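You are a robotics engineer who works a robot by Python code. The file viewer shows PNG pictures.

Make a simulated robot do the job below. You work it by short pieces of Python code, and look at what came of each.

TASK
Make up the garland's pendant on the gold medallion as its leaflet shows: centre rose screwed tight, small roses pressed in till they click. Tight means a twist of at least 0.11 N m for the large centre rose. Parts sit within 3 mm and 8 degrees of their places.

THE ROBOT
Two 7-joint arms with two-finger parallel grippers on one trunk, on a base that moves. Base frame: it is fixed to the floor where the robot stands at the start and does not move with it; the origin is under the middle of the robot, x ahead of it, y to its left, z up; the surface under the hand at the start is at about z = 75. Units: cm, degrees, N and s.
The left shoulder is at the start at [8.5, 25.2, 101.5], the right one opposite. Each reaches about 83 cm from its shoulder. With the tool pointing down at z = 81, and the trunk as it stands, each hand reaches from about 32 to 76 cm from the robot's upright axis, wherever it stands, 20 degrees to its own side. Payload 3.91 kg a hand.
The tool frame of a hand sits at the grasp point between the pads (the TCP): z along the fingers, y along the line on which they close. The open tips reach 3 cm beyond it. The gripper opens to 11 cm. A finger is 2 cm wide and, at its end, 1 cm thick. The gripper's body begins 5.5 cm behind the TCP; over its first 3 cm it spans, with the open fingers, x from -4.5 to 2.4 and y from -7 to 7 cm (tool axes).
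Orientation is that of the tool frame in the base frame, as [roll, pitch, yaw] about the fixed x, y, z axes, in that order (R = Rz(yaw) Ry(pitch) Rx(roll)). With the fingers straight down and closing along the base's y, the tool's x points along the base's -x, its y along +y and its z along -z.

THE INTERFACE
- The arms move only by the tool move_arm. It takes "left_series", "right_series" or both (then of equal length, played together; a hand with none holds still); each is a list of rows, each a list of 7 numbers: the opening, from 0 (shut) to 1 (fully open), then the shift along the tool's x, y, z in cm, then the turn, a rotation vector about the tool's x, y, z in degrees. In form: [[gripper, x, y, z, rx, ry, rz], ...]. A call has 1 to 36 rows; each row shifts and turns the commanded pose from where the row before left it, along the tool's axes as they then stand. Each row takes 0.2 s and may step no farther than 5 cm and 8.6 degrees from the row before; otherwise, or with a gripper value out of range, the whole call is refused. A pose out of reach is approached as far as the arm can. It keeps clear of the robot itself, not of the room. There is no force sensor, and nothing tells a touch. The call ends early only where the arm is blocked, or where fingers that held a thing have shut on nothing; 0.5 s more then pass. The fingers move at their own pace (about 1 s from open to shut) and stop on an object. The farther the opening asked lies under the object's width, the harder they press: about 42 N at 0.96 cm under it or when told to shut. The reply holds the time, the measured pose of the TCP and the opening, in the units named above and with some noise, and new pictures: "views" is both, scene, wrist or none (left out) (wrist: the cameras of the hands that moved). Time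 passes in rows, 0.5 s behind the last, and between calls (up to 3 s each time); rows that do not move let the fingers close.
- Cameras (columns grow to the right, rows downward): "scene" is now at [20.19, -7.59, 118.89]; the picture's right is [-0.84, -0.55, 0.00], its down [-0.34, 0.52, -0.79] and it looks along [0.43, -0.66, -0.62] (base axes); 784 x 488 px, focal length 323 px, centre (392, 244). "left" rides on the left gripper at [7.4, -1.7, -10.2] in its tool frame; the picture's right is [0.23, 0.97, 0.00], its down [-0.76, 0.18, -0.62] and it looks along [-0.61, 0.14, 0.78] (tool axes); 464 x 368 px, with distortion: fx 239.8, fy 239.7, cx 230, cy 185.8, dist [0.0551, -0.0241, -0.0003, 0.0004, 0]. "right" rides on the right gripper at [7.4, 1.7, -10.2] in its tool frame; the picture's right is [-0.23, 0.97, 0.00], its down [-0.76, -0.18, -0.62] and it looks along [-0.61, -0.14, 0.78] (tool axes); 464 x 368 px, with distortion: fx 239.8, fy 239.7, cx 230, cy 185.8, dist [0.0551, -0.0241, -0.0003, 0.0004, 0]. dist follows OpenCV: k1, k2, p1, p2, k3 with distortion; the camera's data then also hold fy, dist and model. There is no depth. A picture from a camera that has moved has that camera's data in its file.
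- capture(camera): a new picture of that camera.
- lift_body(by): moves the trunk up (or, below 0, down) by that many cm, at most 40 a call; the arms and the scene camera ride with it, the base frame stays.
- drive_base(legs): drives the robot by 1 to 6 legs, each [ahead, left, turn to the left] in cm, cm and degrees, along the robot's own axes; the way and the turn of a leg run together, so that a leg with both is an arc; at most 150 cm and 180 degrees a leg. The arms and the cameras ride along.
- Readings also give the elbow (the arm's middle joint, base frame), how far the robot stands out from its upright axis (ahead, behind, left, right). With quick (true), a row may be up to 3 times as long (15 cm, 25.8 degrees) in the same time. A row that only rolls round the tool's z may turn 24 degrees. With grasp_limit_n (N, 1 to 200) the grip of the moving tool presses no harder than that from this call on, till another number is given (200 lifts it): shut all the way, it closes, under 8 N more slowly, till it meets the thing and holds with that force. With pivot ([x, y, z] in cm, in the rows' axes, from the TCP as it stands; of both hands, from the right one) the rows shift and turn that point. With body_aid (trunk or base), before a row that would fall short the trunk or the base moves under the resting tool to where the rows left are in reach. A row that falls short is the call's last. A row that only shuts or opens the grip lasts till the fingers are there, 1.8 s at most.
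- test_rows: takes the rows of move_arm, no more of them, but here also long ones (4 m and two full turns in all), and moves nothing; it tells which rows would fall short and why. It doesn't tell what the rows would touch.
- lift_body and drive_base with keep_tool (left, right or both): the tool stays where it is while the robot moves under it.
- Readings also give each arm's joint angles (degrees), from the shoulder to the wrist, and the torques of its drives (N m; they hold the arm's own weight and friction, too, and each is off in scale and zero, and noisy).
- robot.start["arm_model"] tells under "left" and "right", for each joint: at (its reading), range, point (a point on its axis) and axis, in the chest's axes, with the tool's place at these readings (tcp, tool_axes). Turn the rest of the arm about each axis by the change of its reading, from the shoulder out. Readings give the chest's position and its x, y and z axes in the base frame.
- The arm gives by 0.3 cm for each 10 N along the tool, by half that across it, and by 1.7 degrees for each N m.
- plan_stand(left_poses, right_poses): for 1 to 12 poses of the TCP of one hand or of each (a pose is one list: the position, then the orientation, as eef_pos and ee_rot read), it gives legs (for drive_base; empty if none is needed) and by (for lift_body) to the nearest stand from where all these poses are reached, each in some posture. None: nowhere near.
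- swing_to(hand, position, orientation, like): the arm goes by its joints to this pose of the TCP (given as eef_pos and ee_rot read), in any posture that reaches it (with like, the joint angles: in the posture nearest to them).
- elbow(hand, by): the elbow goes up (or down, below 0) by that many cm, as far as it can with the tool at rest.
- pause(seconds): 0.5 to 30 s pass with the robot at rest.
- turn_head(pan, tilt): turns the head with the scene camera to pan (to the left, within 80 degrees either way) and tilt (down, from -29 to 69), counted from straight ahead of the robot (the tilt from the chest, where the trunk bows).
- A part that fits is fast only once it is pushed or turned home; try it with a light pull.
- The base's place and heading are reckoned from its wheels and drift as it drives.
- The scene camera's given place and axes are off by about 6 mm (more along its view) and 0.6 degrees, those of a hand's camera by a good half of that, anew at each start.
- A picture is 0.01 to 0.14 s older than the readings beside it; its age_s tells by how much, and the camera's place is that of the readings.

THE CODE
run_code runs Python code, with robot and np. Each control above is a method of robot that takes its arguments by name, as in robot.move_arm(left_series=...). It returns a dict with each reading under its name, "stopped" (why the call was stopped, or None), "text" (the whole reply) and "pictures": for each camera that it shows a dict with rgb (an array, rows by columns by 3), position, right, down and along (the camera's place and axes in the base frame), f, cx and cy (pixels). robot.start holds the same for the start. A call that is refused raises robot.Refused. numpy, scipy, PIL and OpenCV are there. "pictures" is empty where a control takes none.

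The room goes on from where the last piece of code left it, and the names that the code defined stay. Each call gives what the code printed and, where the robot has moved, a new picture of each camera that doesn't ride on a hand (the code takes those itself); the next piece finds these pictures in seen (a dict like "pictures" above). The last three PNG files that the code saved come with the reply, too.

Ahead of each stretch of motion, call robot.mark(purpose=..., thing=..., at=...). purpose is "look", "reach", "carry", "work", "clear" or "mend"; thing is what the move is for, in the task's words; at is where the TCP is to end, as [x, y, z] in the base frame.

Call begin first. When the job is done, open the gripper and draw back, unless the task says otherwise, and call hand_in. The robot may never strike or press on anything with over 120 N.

Request:
begin()

```text
The code runs in /workdir/runs/start0.
t: 0.0
left_eef_pos: [43.14, -2.77, 107.74]
left_ee_rot: [179.9, 0.1, 180.0]
left_grip_width: 11.02
left_joint angles: [145.0, 4.9, -69.3, 85.5, -70.2, 112.6, -91.7]
left_joint torques: [18.73, 3.23, 6.95, -0.87, 0.04, -0.06, 0.12]
left_elbow: [39.54, 25.22, 113.91]
right_eef_pos: [37.73, -39.34, 98.42]
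right_ee_rot: [-179.9, 0.1, -180.0]
right_grip_width: 10.97
right_joint angles: [35.1, 114.3, 16.5, 122.3, 119.1, -90.0, 35.8]
right_joint torques: [6.48, 11.29, 8.3, -2.97, 0.08, -0.05, -0.02]
right_elbow: [11.3, -55.12, 116.01]
trunk travel left (down, up): [-27.5, 24.0]
robot x, y, heading: [0.43, 0.01, 0.2]
stands out: [48.7, 31.9, 32.0, 63.2]
chest position: [6.91, -0.02, 102.66]
chest axes: [[0.8198, 0.0, -0.5726], [0.0, 1.0, 0.0], [0.5726, 0.0, 0.8198]]
head pan, tilt: [-56.7, 38.1]
at 0 s; pictures: scene
```

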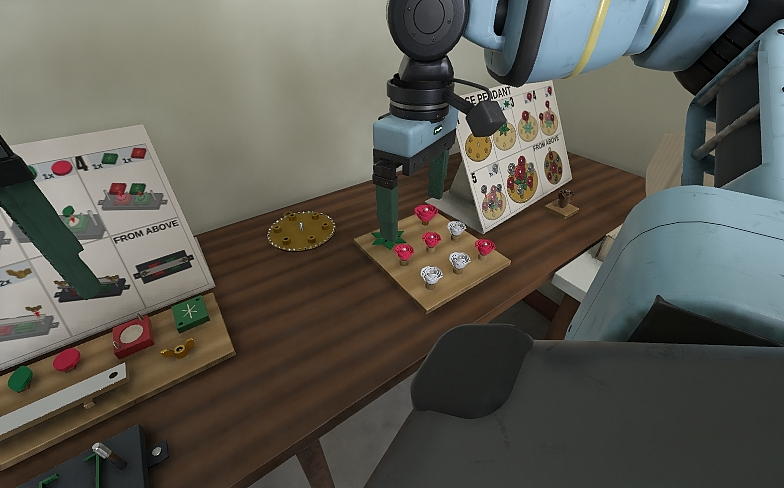

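```python
from PIL import Image
import cv2, json
print(robot.start.keys())
print(robot.start["arm_model"])
print([m for m in dir(robot) if not m.startswith('_')])
def save(p,name,scale=1,crop=None):
    im=Image.fromarray(np.asarray(p['rgb']).astype(np.uint8))
    if crop: im=im.crop(crop)
    if scale!=1: im=im.resize((int(im.width*scale),int(im.height*scale)),Image.LANCZOS)
    im.save(name)
r=robot.capture(camera='scene'); S0=r['pictures']['scene']
print({k:v for k,v in S0.items() if k!='rgb'})
r=robot.capture(camera='right'); R0=r['pictures']['right']
print({k:v for k,v in R0.items() if k!='rgb'})
r=robot.capture(camera='left'); L0=r['pictures']['left']
save(S0,'a.png',6,(420,70,600,250))
save(R0,'b.png',2)
save(L0,'c.png',2)
```

```text
dict_keys(['stopped', 'text', 't', 'left_eef_pos', 'left_ee_rot', 'left_grip_width', 'left_joint angles', 'left_joint torques', 'left_elbow', 'right_eef_pos', 'right_ee_rot', 'right_grip_width', 'right_joint angles', 'right_joint torques', 'right_elbow', 'trunk travel left (down, up)', 'robot x, y, heading', 'stands out', 'chest position', 'chest axes', 'head pan, tilt', 'pictures', 'arm_model'])
{'left': {'at': [145.04, 4.93, -69.35, 85.52, -70.15, 112.61, -91.68], 'range': [[-66.0, 170.0], [-23.0, 147.0], [-147.0, 147.0], [2.0, 144.0], [-164.0, 164.0], [-115.0, 115.0], [-172.0, 172.0]], 'point': [[2.0, 18.2, 0.0], [2.0, 25.2, 0.0], [7.7, 26.06, 8.15], [20.27, 25.26, 27.98], [20.09, 16.67, 33.61], [15.96, -2.61, 40.52], [19.11, -2.61, 36.01]], 'axis': [[0.0, -1.0, 0.0], [-0.8195, 0.0, 0.5731], [-0.571, -0.0859, -0.8165], [0.7842, -0.3514, -0.5114], [0.1977, 0.9227, -0.331], [0.8195, 0.0297, 0.5723], [-0.5726, 0.0001, 0.8199]], 'slides': [False, False, False, False, False, False, False], 'tcp': [26.84, -2.61, 24.95], 'tool_axes': [[-0.8199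, -0.0004, -0.5726], [-0.0003, 1.0, -0.0003], [0.5726, -0.0001, -0.8199]]}, 'right': {'at': [35.07, 114.25, 16.53, 122.29, 119.12, -90.05, 35.83], 'range': [[-66.0, 170.0], [-23.0, 147.0], [-147.0, 147.0], [2.0, 144.0], [-164.0, 164.0], [-115.0, 115.0], [-172.0, 172.0]], 'point': [[2.0, -18.2, 0.0], [2.0, -25.2, 0.0], [-0.36, -34.3, 3.36], [-3.95, -55.19, 13.48], [2.99, -51.56, 20.13], [16.85, -39.32, 29.85], [20.01, -39.32, 25.35]], 'axis': [[0.0, -1.0, 0.0], [-0.8185, 0.0, -0.5745], [-0.236, -0.9117, 0.3362], [-0.7351, 0.3938, 0.5519], [0.6633, 0.5859, 0.4655], [0.4801, -0.8104, 0.3359], [0.5735, 0.0002, -0.8192]], 'slides': [False, False, False, False, False, False, False], 'tcp': [27.75, -39.31, 14.29], 'tool_axes': [[-0.8192, -0.0006, -0.5735], [-0.0006, 1.0, -0.0002], [0.5735, 0.0002, -0.8192]]}}
['Refused', 'start']
{'position': array([ 20.19,  -7.59, 118.89]), 'right': array([-0.8357, -0.5492,  0.    ]), 'down': array([-0.3388,  0.5156, -0.787 ]), 'along': array([ 0.4322, -0.6577, -0.617 ]), 'f': 323.0, 'cx': 392.0, 'cy': 244.0, 'age_s': 0.046}
{'position': array([ 30.33, -37.57, 108.56]), 'right': array([ 2.264e-01,  9.740e-01, -4.000e-04]), 'down': array([ 0.7611, -0.1767,  0.6241]), 'along': array([ 0.6079, -0.1416, -0.7814]), 'f': 239.8, 'cx': 230.0, 'cy': 185.8, 'fy': 239.7, 'dist': array([ 0.0551, -0.0241, -0.0003,  0.0004,  0.    ]), 'model': 'radial', 'age_s': 0.025}
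at 0 s; pictures: a.png, b.png, c.png
```

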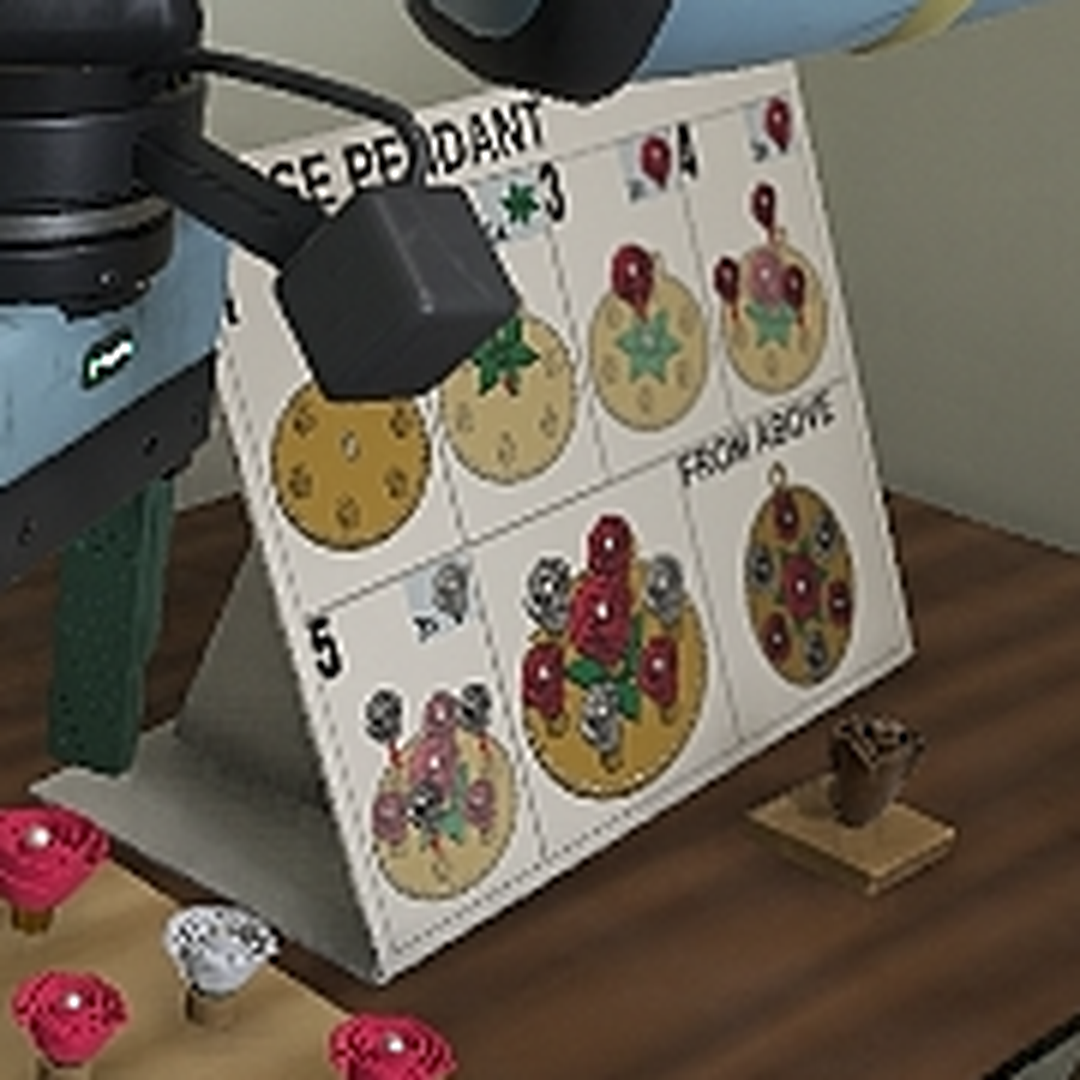

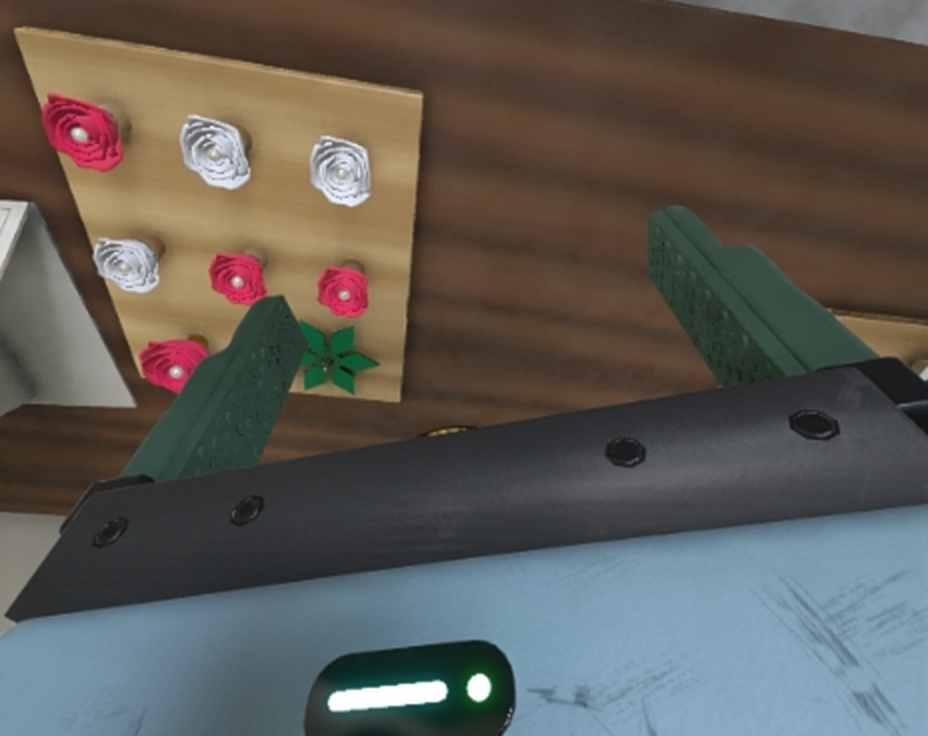

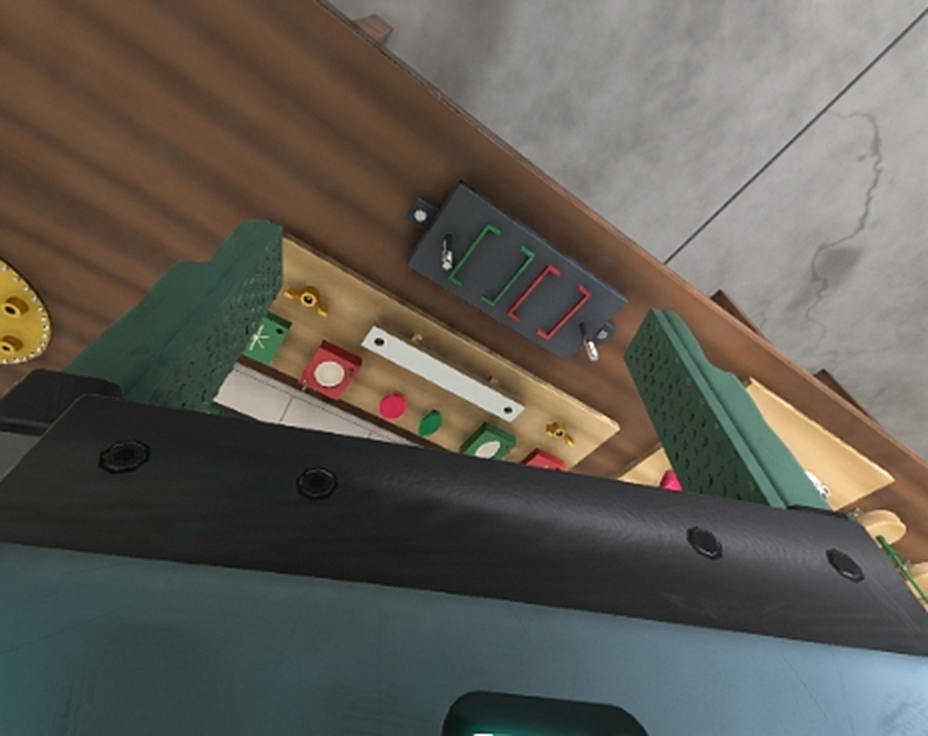

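```python
from scipy.spatial.transform import Rotation as Rot
def ray(p,u,v):
    fx=p['f']; fy=p.get('fy',fx)
    if 'dist' in p:
        K=np.array([[fx,0,p['cx']],[0,fy,p['cy']],[0,0,1.]])
        x,y=cv2.undistortPoints(np.array([[[u,v]]],float),K,np.array(p['dist'],float))[0,0]
    else:
        x=(u-p['cx'])/fx; y=(v-p['cy'])/fy
    d=np.array(p['right'])*x+np.array(p['down'])*y+np.array(p['along'])
    return np.array(p['position'],float), d/np.linalg.norm(d)
def onz(p,u,v,z):
    o,d=ray(p,u,v); return o+d*(z-o[2])/d[2]
def proj(p,P):
    P=np.atleast_2d(np.array(P,float))-np.array(p['position'])
    x=P@p['right'];y=P@p['down'];z=P@p['along']
    x=x/z;y=y/z
    if 'dist' in p:
        k1,k2,p1,p2,k3=p['dist']; r2=x*x+y*y; s=1+k1*r2+k2*r2*r2+k3*r2**3
        x,y=x*s+2*p1*x*y+p2*(r2+2*x*x), y*s+p1*(r2+2*y*y)+2*p2*x*y
    return np.stack([p['cx']+p['f']*x,p['cy']+p.get('fy',p['f'])*y],1)
def tri(obs):
    A=np.zeros((3,3));b=np.zeros(3)
    for p,u,v in obs:
        o,d=ray(p,u,v);M=np.eye(3)-np.outer(d,d);A+=M;b+=M@o
    X=np.linalg.solve(A,b)
    return X,[np.round(proj(p,X)[0]-[u,v],1).tolist() for p,u,v in obs]
np.set_printoptions(precision=2,suppress=True,linewidth=160)
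def avgcap(cam,n=8):
    ps=[robot.capture(camera=cam)['pictures'][cam] for i in range(n)]
    p=dict(ps[0]); p['rgb']=np.mean([q['rgb'].astype(float) for q in ps],0)
    for k in ['position','right','down','along']: p[k]=np.mean([q[k] for q in ps],0)
    return p
S0=avgcap('scene');R0=avgcap('right');L0=avgcap('left')
save(S0,'a.png',10,(255,195,350,265))
save(S0,'b.png',6,(345,185,525,320))
save(R0,'c.png',4,(0,0,250,230))
print(robot.capture(camera='scene')['text'])
print(onz(S0,301,230,75.5),onz(S0,428,312,75),onz(S0,511,262,75),onz(S0,354,240,75))
```

```text
taken
[ 70.98 -46.69  75.5 ] [ 35.2  -41.82  75.  ] [ 27.19 -62.8   75.  ] [ 58.84 -50.92  75.  ]
at 0 s; pictures: a.png, b.png, c.png
```

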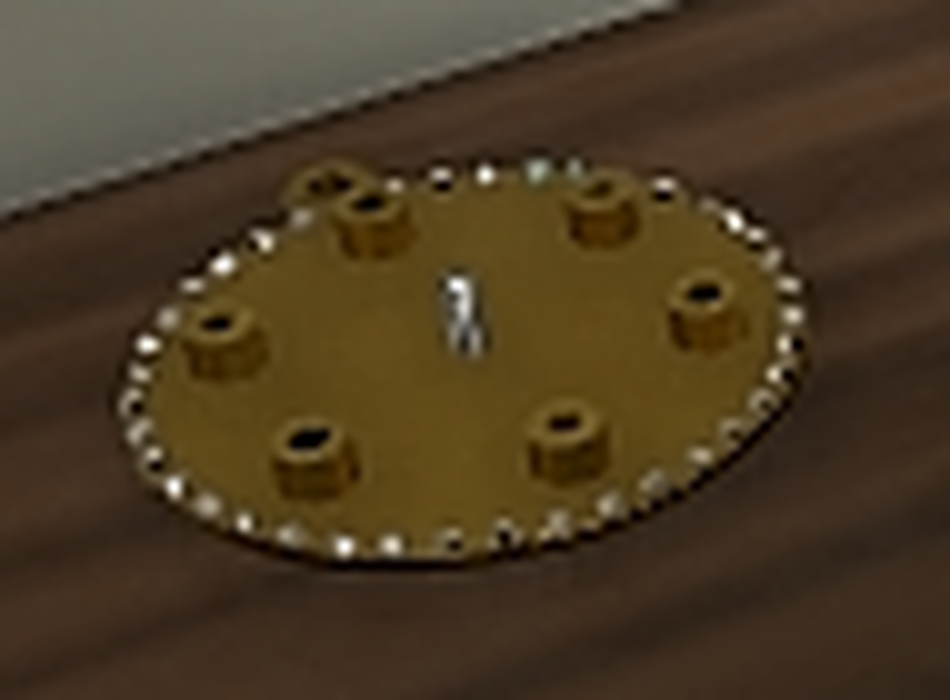

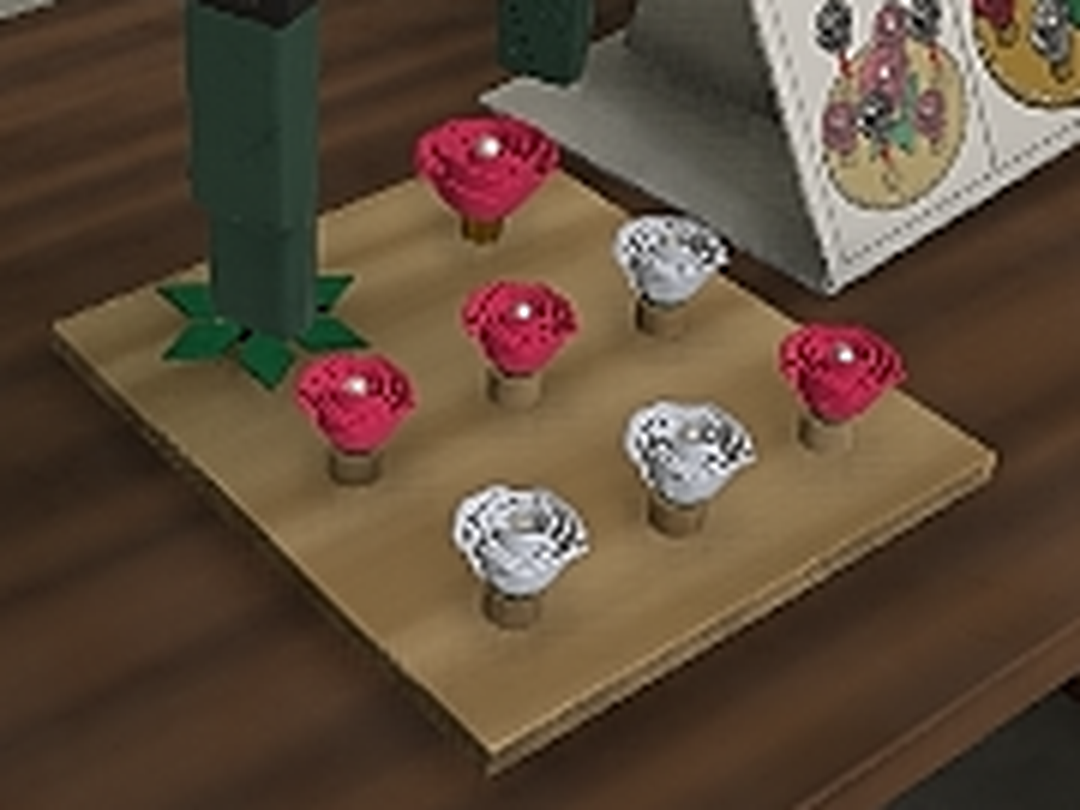

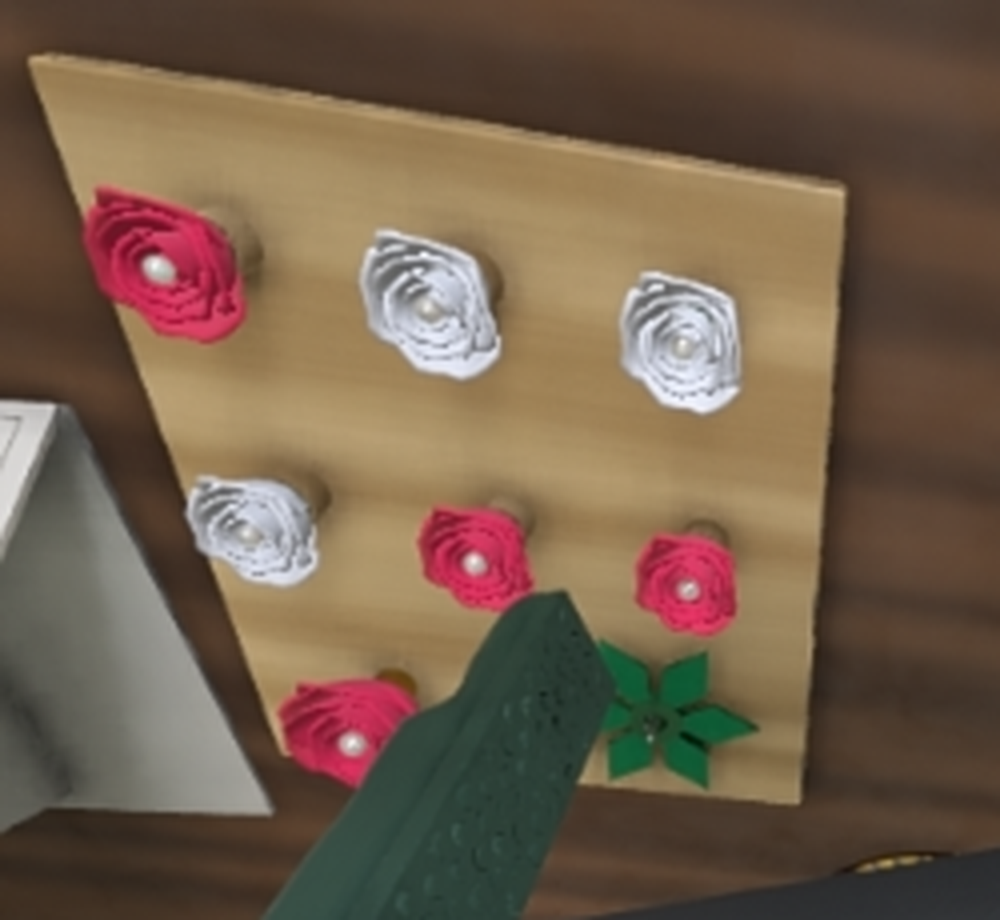

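```python
def c2p(x,y,s,x0,y0): return (x0+(x+0.5)/s-0.5, y0+(y+0.5)/s-0.5)
sb=lambda x,y:c2p(x,y,6,345,185); rc=lambda x,y:c2p(x,y,4,0,0); sa=lambda x,y:c2p(x,y,10,255,195)
pairs={'big':((488,146),(352,743)),'wA':((681,238),(246,531)),'rA':((523,311),(476,563)),'rB':((358,385),(689,589)),'rC':((846,354),(158,268)),'wB':((693,433),(428,308)),'wC':((524,521),(684,346)),
'c1':((492,756),(845,192)),'c2':((995,455),(29,61)),'c3':((53,323),(801,804))}
for k,(a,b) in pairs.items():
    print(k,tri([(S0,*sb(*a)),(R0,*rc(*b))]))
for k,a in {'s1':(368,203),'s2':(602,187),'s3':(705,292),'s4':(565,422),'s5':(310,438),'s6':(215,323),'stud':(458,280),'loop':(328,183)}.items():
    print(k,onz(S0,*sa(*a),76.5))
for uv in [(240,486),(400,381),(530,292),(200,232),(370,180),(575,153),(645,178)]: print(uv,onz(S0,*uv,75))
for uv in [(165,5),(333,133),(460,230)]: print('L',uv,onz(L0,*uv,75))
save(S0,'a.png',2)
```

```text
big (array([ 47.35, -62.84,  80.78]), [[0.6, 0.4], [0.6, 0.9]])
wA (array([ 38.85, -60.64,  81.24]), [[0.0, 0.0], [0.1, 0.0]])
rA (array([ 41.75, -54.96,  80.44]), [[0.5, 0.2], [0.5, 0.7]])
rB (array([ 44.26, -48.69,  80.35]), [[0.7, 0.4], [0.6, 1.1]])
rC (array([ 32.04, -58.55,  80.51]), [[0.1, -0.0], [0.3, 0.2]])
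wB (array([ 34.48, -52.2 ,  80.53]), [[0.5, 0.1], [0.7, 0.7]])
wC (array([ 36.91, -45.84,  80.54]), [[0.6, 0.2], [0.6, 1.0]])
c1 (array([ 34.93, -40.87,  76.43]), [[0.7, 0.2], [0.6, 1.2]])
c2 (array([ 27.14, -61.22,  76.62]), [[0.3, -0.1], [0.7, 0.4]])
c3 (array([ 57.37, -49.34,  76.85]), [[0.7, 0.8], [0.3, 1.2]])
s1 [ 76.34 -48.98  76.5 ]
s2 [ 72.14 -52.59  76.5 ]
s3 [ 66.99 -50.62  76.5 ]
s4 [ 66.11 -45.19  76.5 ]
s5 [ 70.33 -41.72  76.5 ]
s6 [ 75.47 -43.55  76.5 ]
stud [ 72.12 -47.83  76.5 ]
loop [ 77.82 -49.07  76.5 ]
(240, 486) [40.98 -8.06 75.  ]
(400, 381) [ 32.55 -28.48  75.  ]
(530, 292) [ 21.67 -56.37  75.  ]
(200, 232) [ 90.5  -33.76  75.  ]
(370, 180) [ 73.14 -76.36  75.  ]
(575, 153) [  26.21 -131.3    75.  ]
(645, 178) [   5.45 -122.39   75.  ]
L (165, 5) [ 39.41 -12.78  75.  ]
L (333, 133) [51.82 19.9  75.  ]
L (460, 230) [69.72 64.82 75.  ]
at 0 s; pictures: a.png
```

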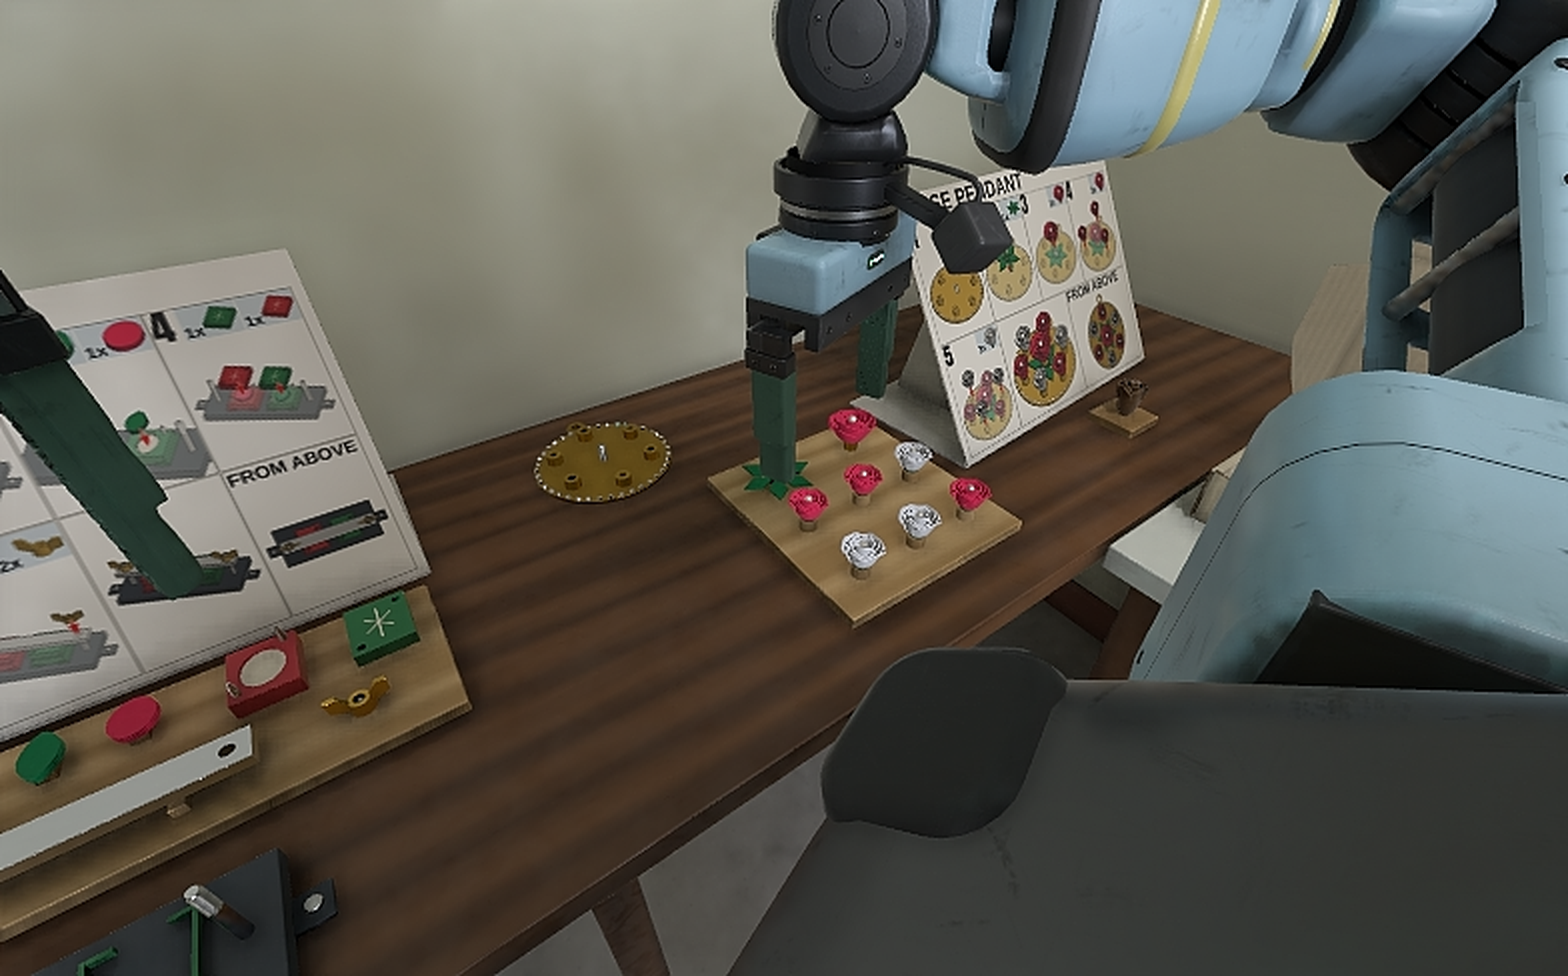

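```python
nn=np.array([0.934,-0.357]);ll=np.array([0.357,0.934])
poses=[[76.3,-49,81,180,0,180],[76.3,-49,88,180,0,180],[75.5,-43.5,88,180,0,180],[32,-58.5,81,180,0,180],[47.3,-62.8,81,180,0,180],[36.9,-45.8,81,180,0,180],[71.2,-47.1,79,180,0,180]]
print(robot.plan_stand(right_poses=poses))
p2=[list(p) for p in poses]
for p in p2[:3]: p[0]+=4;p[1]-=1.5
print(robot.plan_stand(right_poses=p2))
print(robot.test_rows(right_series=[[1,-(76.3-37.7),-49+39.3,98.4-83,0,0,0]]))
for z in [70,60,40,20,0]:
    a=onz(S0,309,446,z);b=onz(S0,322,487,z); print(z,a,a[:2]@nn,a[:2]@ll,b,b[:2]@nn,b[:2]@ll)
for z in [70,60,40,20,0]:
    a=onz(L0,186,14,z); print(z,a,a[:2]@nn,a[:2]@ll)
for uv in [(214,288),(235,354),(484,233),(572,183),(425,201),(565,212)]:
    a=onz(S0,*uv,75);print(uv,a,a[:2]@nn,a[:2]@ll)
# rectify leaflet
src=np.float32([c2p(*q,6,420,70) for q in [(158,163),(795,60),(914,652),(380,985)]])
H=cv2.getPerspectiveTransform(src,np.float32([[0,0],[1400,0],[1400,1000],[0,1000]]))
Image.fromarray(cv2.warpPerspective(S0['rgb'].astype(np.float32),H,(1400,1000),flags=cv2.INTER_CUBIC).clip(0,255).astype(np.uint8)).save('a.png')
```

```text
{'stopped': None, 'text': 'legs: [[22.5, 7.5, 0.0], [0.0, 0.0, 15.0]]\nby: 0.0', 'legs': [[22.5, 7.5, 0.0], [0.0, 0.0, 15.0]], 'by': 0.0, 'pictures': {}}
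{'stopped': None, 'text': 'legs: [[37.5, 15.0, 0.0]]\nby: 0.0', 'legs': [[37.5, 15.0, 0.0]], 'by': 0.0, 'pictures': {}}
{'stopped': None, 'text': 'right hand would fall short: row 1 (row 1: joint 2 at its end (1 is at the shoulder); short by 9.3 cm and 0.0 degrees; no clear posture reaches the last pose from here; it does with the base 20.0 cm ahead and 0.0 to the left; with body_aid the robot looks for a place from which the rows are in reach)', 'right hand would fall short': 'row 1 (row 1: joint 2 at its end (1 is at the shoulder); short by 9.3 cm and 0.0 degrees; no clear posture reaches the last pose from here; it does with the base 20.0 cm ahead and 0.0 to the left; with body_aid the robot looks for a place from which the rows are in reach)', 'pictures': {}}
70 [ 39.37 -16.15  70.  ] 42.53276863359525 -1.02699310871841 [ 34.68 -13.69  70.  ] 37.28034064448241 -0.4017162109174203
60 [ 43.29 -17.9   60.  ] 46.82110543735782 -1.2613484183356012 [ 37.65 -14.93  60.  ] 40.49434159446857 -0.5081768799535048
40 [ 51.13 -21.4   40.  ] 55.39777904488299 -1.7300590375699678 [ 43.58 -17.43  40.  ] 46.92234349444093 -0.7210982180256719
20 [ 58.98 -24.9   20.  ] 63.97445265240814 -2.1987696568043327 [ 49.51 -19.92  20.  ] 53.350345394413274 -0.9340195560978475
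0 [ 66.82 -28.4    0.  ] 72.5511262599333 -2.667480276038698 [ 55.43 -22.42   0.  ] 59.77834729438561 -1.1469408941700163
70 [ 40.2  -10.44  70.  ] 41.27823177451335 4.59778414678917
60 [ 41.14 -11.74  60.  ] 42.61747640384808 3.7209854300436946
40 [ 43.02 -14.34  40.  ] 45.29596566251754 1.9673879965527417
20 [ 44.89 -16.93  20.  ] 47.974454921187 0.21379056306179192
0 [ 46.77 -19.53   0.  ] 50.65294417985646 -1.5398068704291579
(214, 288) [ 71.5  -24.85  75.  ] 75.64965706912649 2.3139136802226346
(235, 354) [ 56.05 -18.26  75.  ] 58.86629655647676 2.9535034548364334
(484, 233) [ 35.49 -69.44  75.  ] 57.934611137903 -52.186438263142996
(572, 183) [  23.05 -107.03   75.  ] 59.732429574541925 -91.73509664353139
(425, 201) [ 53.77 -74.63  75.  ] 76.866910570136 -50.511447329301895
(565, 212) [ 21.67 -89.25  75.  ] 52.10189182676746 -75.62641057344624
at 0 s; pictures: scene, a.png
```

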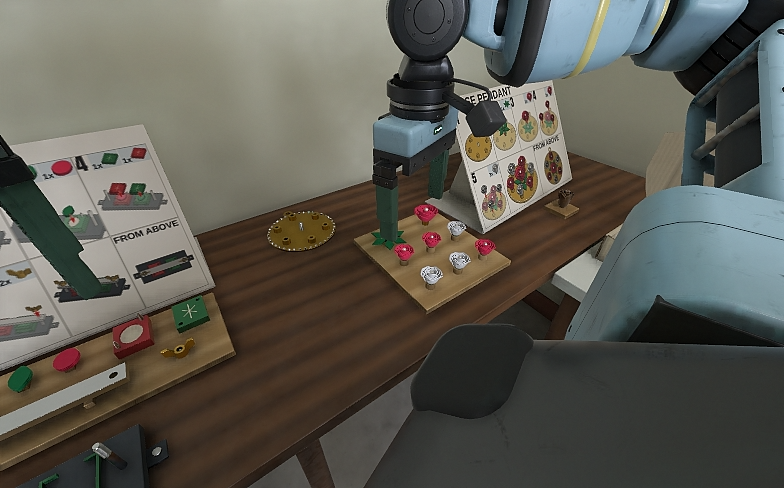

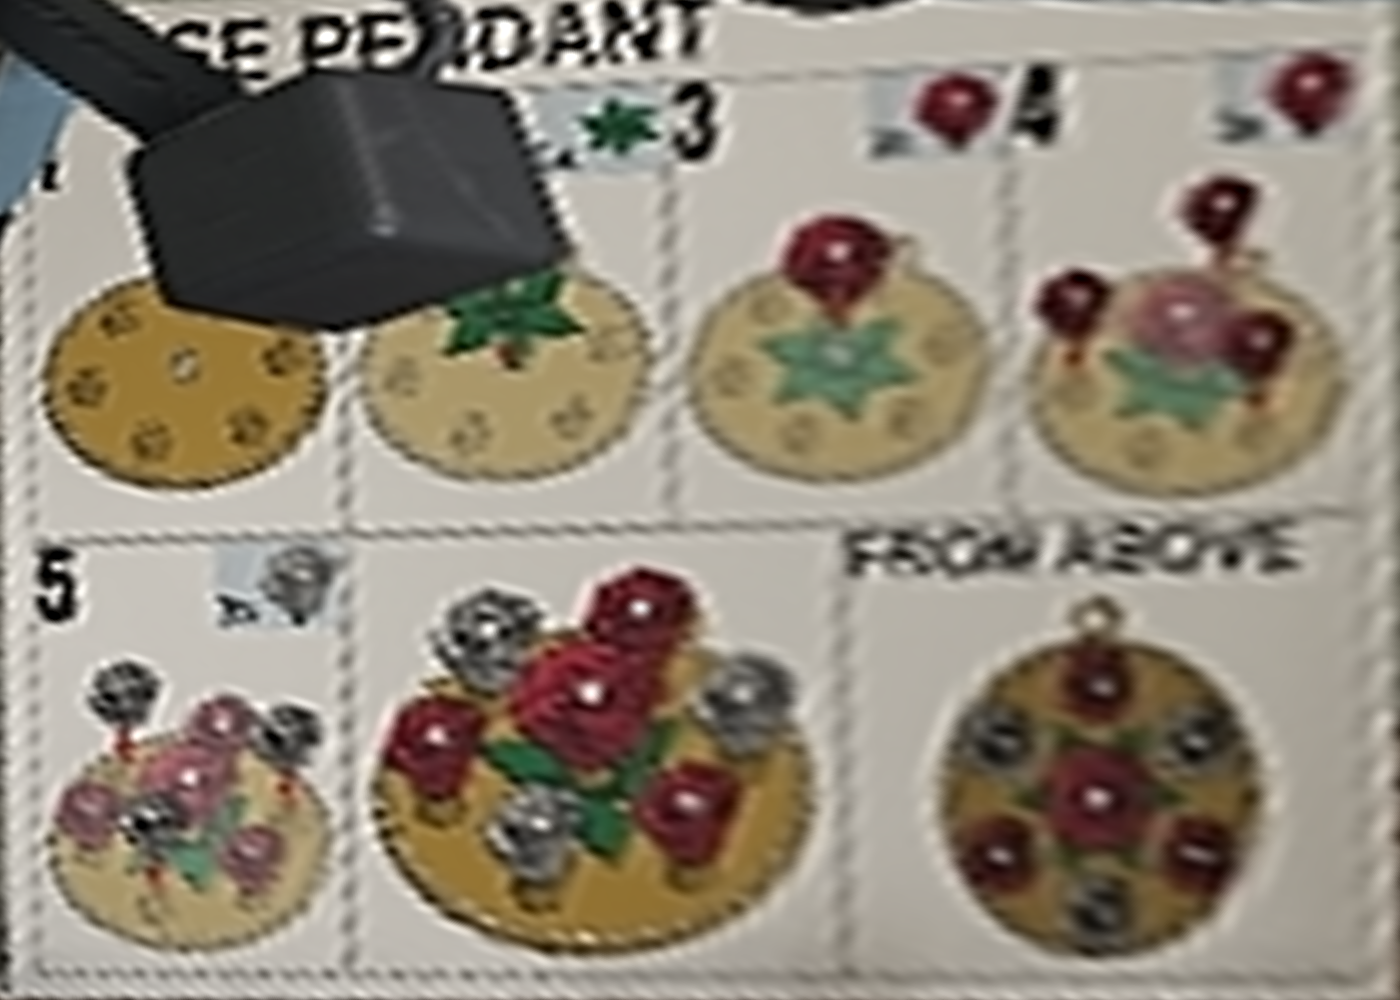

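```python
from scipy.optimize import least_squares
AM=robot.start['arm_model']
def fk(q,side='right'):
    m=AM[side]; R=np.eye(3);t=np.zeros(3);pts=[];axs=[]
    for i in range(7):
        a=np.array(m['axis'][i]);a=a/np.linalg.norm(a);p=np.array(m['point'][i])
        pts.append(R@p+t);axs.append(R@a)
        Ri=Rot.from_rotvec(a*np.radians(q[i]-m['at'][i])).as_matrix()
        t=R@(p-Ri@p)+t;R=R@Ri
    return R@np.array(m['tcp'])+t, R@np.array(m['tool_axes']).T, np.array(pts), np.array(axs)
CH0=np.array(robot.start['chest position'])-[0.0,0,0];CR0=np.array(robot.start['chest axes']).T
p,R,pts,_=fk(robot.start['right_joint angles']);print(CH0+CR0@p,CR0@R,CH0+CR0@pts[3])
def Rz(a): return Rot.from_euler('z',a,degrees=True).as_matrix()
def Rdown(yaw): return Rz(yaw)@np.diag([-1.,1,-1])
def ik(P,Rt,q0,ch,cr,ez=None):
    lo,hi=np.array(AM['right']['range']).T
    lo=lo.copy();hi=hi.copy();lo[6]=-400;hi[6]=400
    def f(q):
        p,R,pts,_=fk(q)
        e=[ch+cr@p-P,20*Rot.from_matrix((cr@R)@Rt.T).as_rotvec(),0.001*(q-q0)]
        if ez is not None:e.append([0.02*((ch+cr@pts[3])[2]-ez)])
        return np.concatenate(e)
    s=least_squares(f,np.clip(q0,lo+1,hi-1),bounds=(lo,hi))
    return s.x,np.linalg.norm(s.fun[:6]),ch+cr@fk(s.x)[2][3]
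T={'leaf':[52.6,-51,80],'big':[47.3,-62.8,82],'rC':[32,-58.5,82],'wC':[36.9,-45.8,82],'ctr':[71.2,-47.1,82],'s1':[76.3,-49,88]}
for bx,by,h in [(22.5,7.5,15),(18,3,5),(17,4,0),(20,8,0)]:
    ch=Rz(h)@CH0+[bx,by,0];cr=Rz(h)@CR0
    print((bx,by,h),'n,l',np.array([bx,by])@nn,np.array([bx,by])@ll,'leg in robot',Rz(-h)[:2,:2]@(np.array([45.5,-18])-[bx,by]))
    for k,P in T.items():
        q,e,el=ik(np.array(P),Rdown(-21),np.array([140,60,60,80,90,-90,0.]),ch,cr,106)
        print('  ',k,np.round(q),round(e,2),el)
for uv,z in [((553,275),45),((585,300),45),((600,240),45),((650,135),85)]:
    a=onz(S0,*uv,z);print(uv,a,a[:2]@nn,a[:2]@ll)
ps=[robot.capture(camera='right')['pictures']['right'] for i in range(4)]
for q in ps: print(q['position'],np.round(q['along']*1000,1),q['rgb'][100,100])
print(robot.capture(camera='right').keys())
```

```text
[ 37.85 -39.33  98.5 ] [[-1. -0.  0.]
 [-0.  1. -0.]
 [-0. -0. -1.]] [ 11.38 -55.2  116.  ]
(22.5, 7.5, 15) n,l 18.337500000000002 15.0375 leg in robot [ 15.62 -30.58]
   leaf [-64.  44.  87. 115.  92. -79.  15.] 0.0 [ 22.91 -44.66 104.59]
   big [-63.  44.  88.  91.  96. -83. -10.] 0.0 [ 22.68 -44.54 104.59]
   rC [-62.  19.  86. 104.  95. -82. -22.] 0.0 [ 11.58 -35.71 105.  ]
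   wC [-62.  12.  87. 133.  92. -82.   1.] 0.0 [  9.31 -32.57 105.07]
   ctr [-58.  75.  92.  97.  91. -88.  28.] 0.0 [ 40.36 -47.92 101.94]
   s1 [ -10.   84.   60.   82.   84. -104.   22.] 0.0 [ 46.37 -46.76  99.82]
(18, 3, 5) n,l 15.741000000000001 9.228 leg in robot [ 25.57 -23.32]
   leaf [-64.  68.  92. 118.  90. -82.  32.] 0.0 [ 22.17 -54.11 103.14]
   big [-64.  61.  93. 101.  93. -84.   8.] 0.0 [ 18.17 -53.   103.83]
   rC [-62.  34.  89. 120.  93. -83.  -1.] 0.0 [  4.78 -44.46 104.83]
   wC [-63.  37.  91. 144.  90. -83.  27.] 0.0 [  6.26 -45.91 104.77]
   ctr [128.  79. -94.  90.  91. -89.  37.] 0.0 [ 40.82 -52.52 101.76]
   s1 [131.  69. -89.  72.  90. -97.  29.] 0.0 [ 45.7  -50.11 103.11]
(17, 4, 0) n,l 14.45 9.805 leg in robot [ 28.5 -22. ]
   leaf [-52.  79.  83. 113.  88. -86.  33.] 0.0 [ 21.99 -54.44 101.  ]
   big [-62.  71.  94.  97.  92. -87.   9.] 0.0 [ 17.85 -53.71 102.68]
   rC [-63.  44.  91. 119.  93. -83.   3.] 0.0 [  3.83 -46.42 104.62]
   wC [-63.  49.  93. 141.  91. -83.  31.] 0.0 [  6.34 -48.4  104.46]
   ctr [ 134.   68. -103.   81.   94.  -86.   34.] 0.0 [ 40.65 -50.98 103.15]
   s1 [131.  58. -89.  61.  90. -97.  24.] 0.0 [ 45.65 -47.84 103.54]
(20, 8, 0) n,l 15.824 14.612 leg in robot [ 25.5 -26. ]
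   leaf [-62.  73.  91. 110.  90. -84.  25.] 0.0 [ 21.93 -49.96 102.33]
   big [-63.  69.  94.  91.  93. -86.   1.] 0.0 [ 19.58 -49.37 103.01]
   rC [-63.  42.  90. 111.  94. -83.  -6.] 0.0 [  6.24 -41.9  104.65]
   wC [-63.  43.  91. 136.  91. -83.  20.] 0.0 [  6.47 -42.11 104.64]
   ctr [ 132.   74. -100.   83.   92.  -87.   29.] 0.0 [ 40.4  -48.45 102.47]
   s1 [131.  64. -89.  63.  89. -97.  21.] 0.0 [ 45.83 -45.76 103.3 ]
(553, 275) [  18.39 -101.69   45.  ] 53.4799213966641 -88.41478199719701
(585, 300) [  7.84 -95.51  45.  ] 41.42205330931572 -86.40234161739872
(600, 240) [   7.81 -131.43   45.  ] 54.21219909599118 -119.96711876615532
(650, 135) [   8.52 -130.1    85.  ] 54.40574865044754 -118.47326793362585
[ 30.33 -37.57 108.56] [ 607.9 -141.6 -781.4] [172 146 100]
[ 30.33 -37.57 108.56] [ 607.9 -141.6 -781.4] [149 125  86]
[ 30.33 -37.57 108.56] [ 607.9 -141.6 -781.4] [168 142  98]
[ 30.33 -37.57 108.56] [ 607.9 -141.6 -781.4] [159 134  93]
dict_keys(['stopped', 'text', 'taken', 'pictures'])
at 0 s; pictures: none, as the robot has not moved
```

```python
def rep(r):
    if r['legs'] is None: return None
    x=np.zeros(2);h=0
    for a,b,c in r['legs']:
        x=x+Rz(h)[:2,:2]@[a,b];h+=c
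    return r['legs'],r['by'],'n,l',round(x@nn,1),round(x@ll,1),'leg in robot',Rz(-h)[:2,:2]@(np.array([45.5,-18])-x)
print(rep(robot.plan_stand(left_poses=poses)))
print(rep(robot.plan_stand(left_poses=p2)))
print(rep(robot.plan_stand(left_poses=poses[:1])))
print(rep(robot.plan_stand(right_poses=poses[:1])))
print(rep(robot.plan_stand(right_poses=p2[:1])))
print(rep(robot.plan_stand(left_poses=poses,right_poses=[[66,-52,79,180,50,200]])))
print(rep(robot.plan_stand(left_poses=poses[-1:],right_poses=[[66,-52,79,180,0,180]])))
for l in [-60,-40,-20,0,20,40]:
  for n in [90,100]:
    P=n*nn+l*ll
    print(n,l,rep(robot.plan_stand(left_poses=[[P[0],P[1],95,180,0,180]])))
```

```text
([[15.0, -37.5, 0.0], [0.0, 0.0, -30.0]], 10.0, 'n,l', np.float64(27.4), np.float64(-29.7), 'leg in robot', array([16.66, 32.14]))
([[15.0, -7.5, 0.0], [0.0, 0.0, -90.0]], 0.0, 'n,l', np.float64(16.7), np.float64(-1.7), 'leg in robot', array([10.5, 30.5]))
([[15.0, -37.5, 0.0], [0.0, 0.0, -30.0]], 0.0, 'n,l', np.float64(27.4), np.float64(-29.7), 'leg in robot', array([16.66, 32.14]))
([[15.0, -7.5, 0.0], [0.0, 0.0, 15.0]], 0.0, 'n,l', np.float64(16.7), np.float64(-1.7), 'leg in robot', array([ 26.74, -18.04]))
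([[15.0, -7.5, 0.0], [0.0, 0.0, 30.0]], 0.0, 'n,l', np.float64(16.7), np.float64(-1.7), 'leg in robot', array([ 21.16, -24.34]))
([[15.0, -37.5, 0.0], [0.0, 0.0, -30.0]], 10.0, 'n,l', np.float64(27.4), np.float64(-29.7), 'leg in robot', array([16.66, 32.14]))
([[15.0, -37.5, 0.0], [0.0, 0.0, -15.0]], 0.0, 'n,l', np.float64(27.4), np.float64(-29.7), 'leg in robot', array([24.41, 26.73]))
90 -60 ([[15.0, -37.5, 0.0], [0.0, 0.0, -90.0]], 10.0, 'n,l', np.float64(27.4), np.float64(-29.7), 'leg in robot', array([-19.5,  30.5]))
100 -60 ([[15.0, -37.5, 0.0], [0.0, 0.0, -90.0]], 10.0, 'n,l', np.float64(27.4), np.float64(-29.7), 'leg in robot', array([-19.5,  30.5]))
90 -40 ([[15.0, -37.5, 0.0], [0.0, 0.0, -60.0]], 0.0, 'n,l', np.float64(27.4), np.float64(-29.7), 'leg in robot', array([-1.64, 36.16]))
100 -40 ([[15.0, -37.5, 0.0], [0.0, 0.0, -90.0]], 10.0, 'n,l', np.float64(27.4), np.float64(-29.7), 'leg in robot', array([-19.5,  30.5]))
90 -20 ([[15.0, -30.0, 0.0], [0.0, 0.0, -60.0]], 0.0, 'n,l', np.float64(24.7), np.float64(-22.7), 'leg in robot', array([ 4.86, 32.41]))
100 -20 ([[15.0, -37.5, 0.0], [0.0, 0.0, -60.0]], 0.0, 'n,l', np.float64(27.4), np.float64(-29.7), 'leg in robot', array([-1.64, 36.16]))
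90 0 ([[15.0, -37.5, 0.0], [0.0, 0.0, -30.0]], 0.0, 'n,l', np.float64(27.4), np.float64(-29.7), 'leg in robot', array([16.66, 32.14]))
100 0 ([[15.0, -37.5, 0.0], [0.0, 0.0, -60.0]], 0.0, 'n,l', np.float64(27.4), np.float64(-29.7), 'leg in robot', array([-1.64, 36.16]))
90 20 ([[22.5, 7.5, 0.0], [0.0, 0.0, -60.0]], 0.0, 'n,l', np.float64(18.3), np.float64(15.0), 'leg in robot', array([33.58,  7.17]))
100 20 ([[45.0, 15.0, 0.0], [0.0, 0.0, -60.0]], 10.0, 'n,l', np.float64(36.7), np.float64(30.1), 'leg in robot', array([ 28.83, -16.07]))
90 40 ([[45.0, 15.0, 0.0], [0.0, 0.0, -15.0]], 0.0, 'n,l', np.float64(36.7), np.float64(30.1), 'leg in robot', array([  9.02, -31.75]))
100 40 ([[52.5, 15.0, 0.0], [0.0, 0.0, -30.0]], 10.0, 'n,l', np.float64(43.7), np.float64(32.8), 'leg in robot', array([ 10.44, -32.08]))
at 0 s; pictures: scene
```

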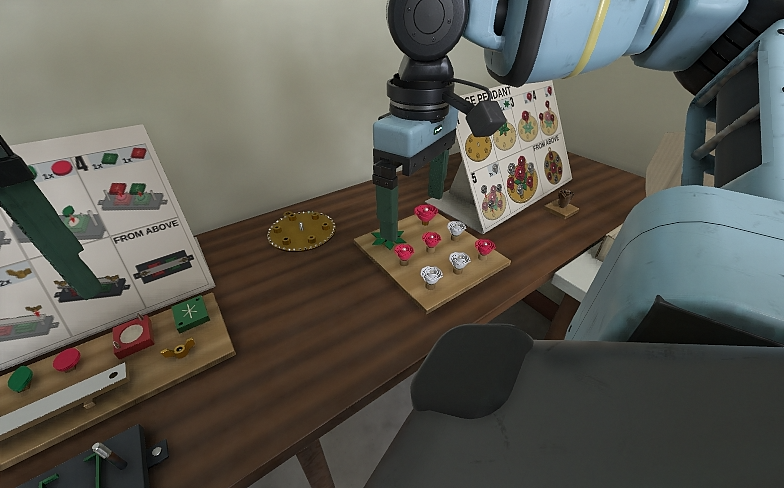

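```python
def ik(P,Rt,q0,ch,cr,ez=None,side='left'):
    lo,hi=np.array(AM[side]['range']).T
    lo=lo.copy();hi=hi.copy();lo[6]=-400;hi[6]=400
    def f(q):
        p,R,pts,_=fk(q,side)
        e=[ch+cr@p-P,20*Rot.from_matrix((cr@R)@Rt.T).as_rotvec(),0.001*(q-q0)]
        if ez is not None:e.append([0.02*((ch+cr@pts[3])[2]-ez)])
        return np.concatenate(e)
    s=least_squares(f,np.clip(q0,lo+1,hi-1),bounds=(lo,hi))
    return s.x,np.linalg.norm(s.fun[:6]),ch+cr@fk(s.x,side)[2][3]
for bx,by,h in [(10,-20,-45),(11,-22,-45),(11,-20,-50)]:
    ch=Rz(h)@CH0+[bx,by,0];cr=Rz(h)@CR0
    print((bx,by,h),'n,l',np.array([bx,by])@nn,np.array([bx,by])@ll,'leg in robot',Rz(-h)[:2,:2]@(np.array([45.5,-18])-[bx,by]))
    for k,P in T.items():
        q,e,el=ik(np.array(P),Rdown(-21),np.array(robot.start['left_joint angles']),ch,cr)
        print('  ',k,np.round(q),round(e,2),el,round(el[:2]@nn),round(el[:2]@ll))
# left leaflet top corner (lies in the plane l=2.3)
o,d=ray(S0,143,125);t=(2.3-o[:2]@ll)/(d[:2]@ll);a=o+t*d;print(a,a[:2]@nn)
o,d=ray(S0,552,80);t=(-91.7-o[:2]@ll)/(d[:2]@ll);a=o+t*d;print(a,a[:2]@nn)
# leaf tips
for a,b in [((161,357),(760,727)),((272,391),(709,650)),((371,348),(599,638)),((157,291),(708,789))]:
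    print(tri([(S0,*sb(*a)),(R0,*rc(*b))]))
save(R0,'a.png',14,(135,145,205,210))
save(L0,'b.png',10,(0,120,70,195))
```

```text
(10, -20, -45) n,l 16.48 -15.110000000000001 leg in robot [23.69 26.52]
   leaf [119.  25. -87.  97. -95.  91. -84.] 0.0 [ 64.01 -22.33  98.6 ] 68 2
   big [123.   2. -89.  69. -92.  91. -89.] 0.0 [ 56.05 -33.2  100.7 ] 64 -11
   rC [123.  -5. -89.  88. -92.  91. -63.] 0.0 [ 52.83 -35.73 100.57] 62 -15
   wC [120.  16. -86. 119. -93.  94. -53.] 0.0 [ 61.33 -27.07  98.83] 67 -3
   ctr [ 122.   36.  -86.   77.  -93.   92. -115.] 0.0 [ 66.16 -16.66 100.22] 68 8
   s1 [ 128.   28.  -85.   57.  -91.   97. -127.] 0.0 [ 64.85 -20.55 103.48] 68 4
(11, -22, -45) n,l 18.128 -16.621000000000002 leg in robot [21.57 27.22]
   leaf [119.  27. -87. 103. -95.  92. -81.] 0.0 [ 65.57 -23.    98.38] 69 2
   big [123.   5. -88.  76. -92.  91. -84.] 0.0 [ 58.34 -33.98 100.49] 67 -11
   rC [123.  -4. -89.  93. -92.  91. -59.] 0.0 [ 54.42 -37.3  100.4 ] 64 -15
   wC [120.  16. -86. 124. -93.  95. -49.] 0.0 [ 62.52 -28.76  98.63] 69 -5
   ctr [ 121.   39.  -85.   84.  -93.   92. -112.] 0.0 [ 67.65 -16.46 100.06] 69 9
   s1 [ 128.   33.  -84.   66.  -91.   97. -123.] 0.0 [ 66.8  -19.88 103.16] 69 5
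(11, -20, -50) n,l 17.414 -14.753000000000002 leg in robot [20.64 27.71]
   leaf [118.  32. -86. 104. -95.  92. -79.] 0.0 [ 66.39 -23.4   98.35] 70 2
   big [123.   9. -88.  78. -93.  91. -83.] 0.0 [ 59.09 -34.29 100.36] 67 -11
   rC [123.  -0. -88.  93. -92.  92. -58.] 0.0 [ 54.85 -37.77 100.2 ] 65 -16
   wC [119.  20. -86. 124. -93.  95. -47.] 0.0 [ 63.   -29.52  98.5 ] 69 -5
   ctr [ 121.   45.  -85.   86.  -93.   92. -110.] 0.0 [ 68.63 -16.36 100.05] 70 9
   s1 [ 127.   39.  -84.   69.  -91.   98. -121.] 0.0 [ 67.87 -19.58 102.97] 70 6
[100.63 -36.    96.99] 106.84599843073265
[  36.91 -112.29   99.79] 74.55741525997452
(array([ 52.66, -49.56,  77.17]), [[1.0, 0.8], [0.5, 1.5]])
(array([ 48.55, -50.23,  77.12]), [[0.7, 0.5], [0.5, 1.1]])
(array([ 47.  , -54.09,  77.19]), [[0.5, 0.3], [0.4, 0.7]])
(array([ 55.53, -53.04,  76.81]), [[0.5, 0.5], [0.2, 0.8]])
at 0 s; pictures: a.png, b.png
```

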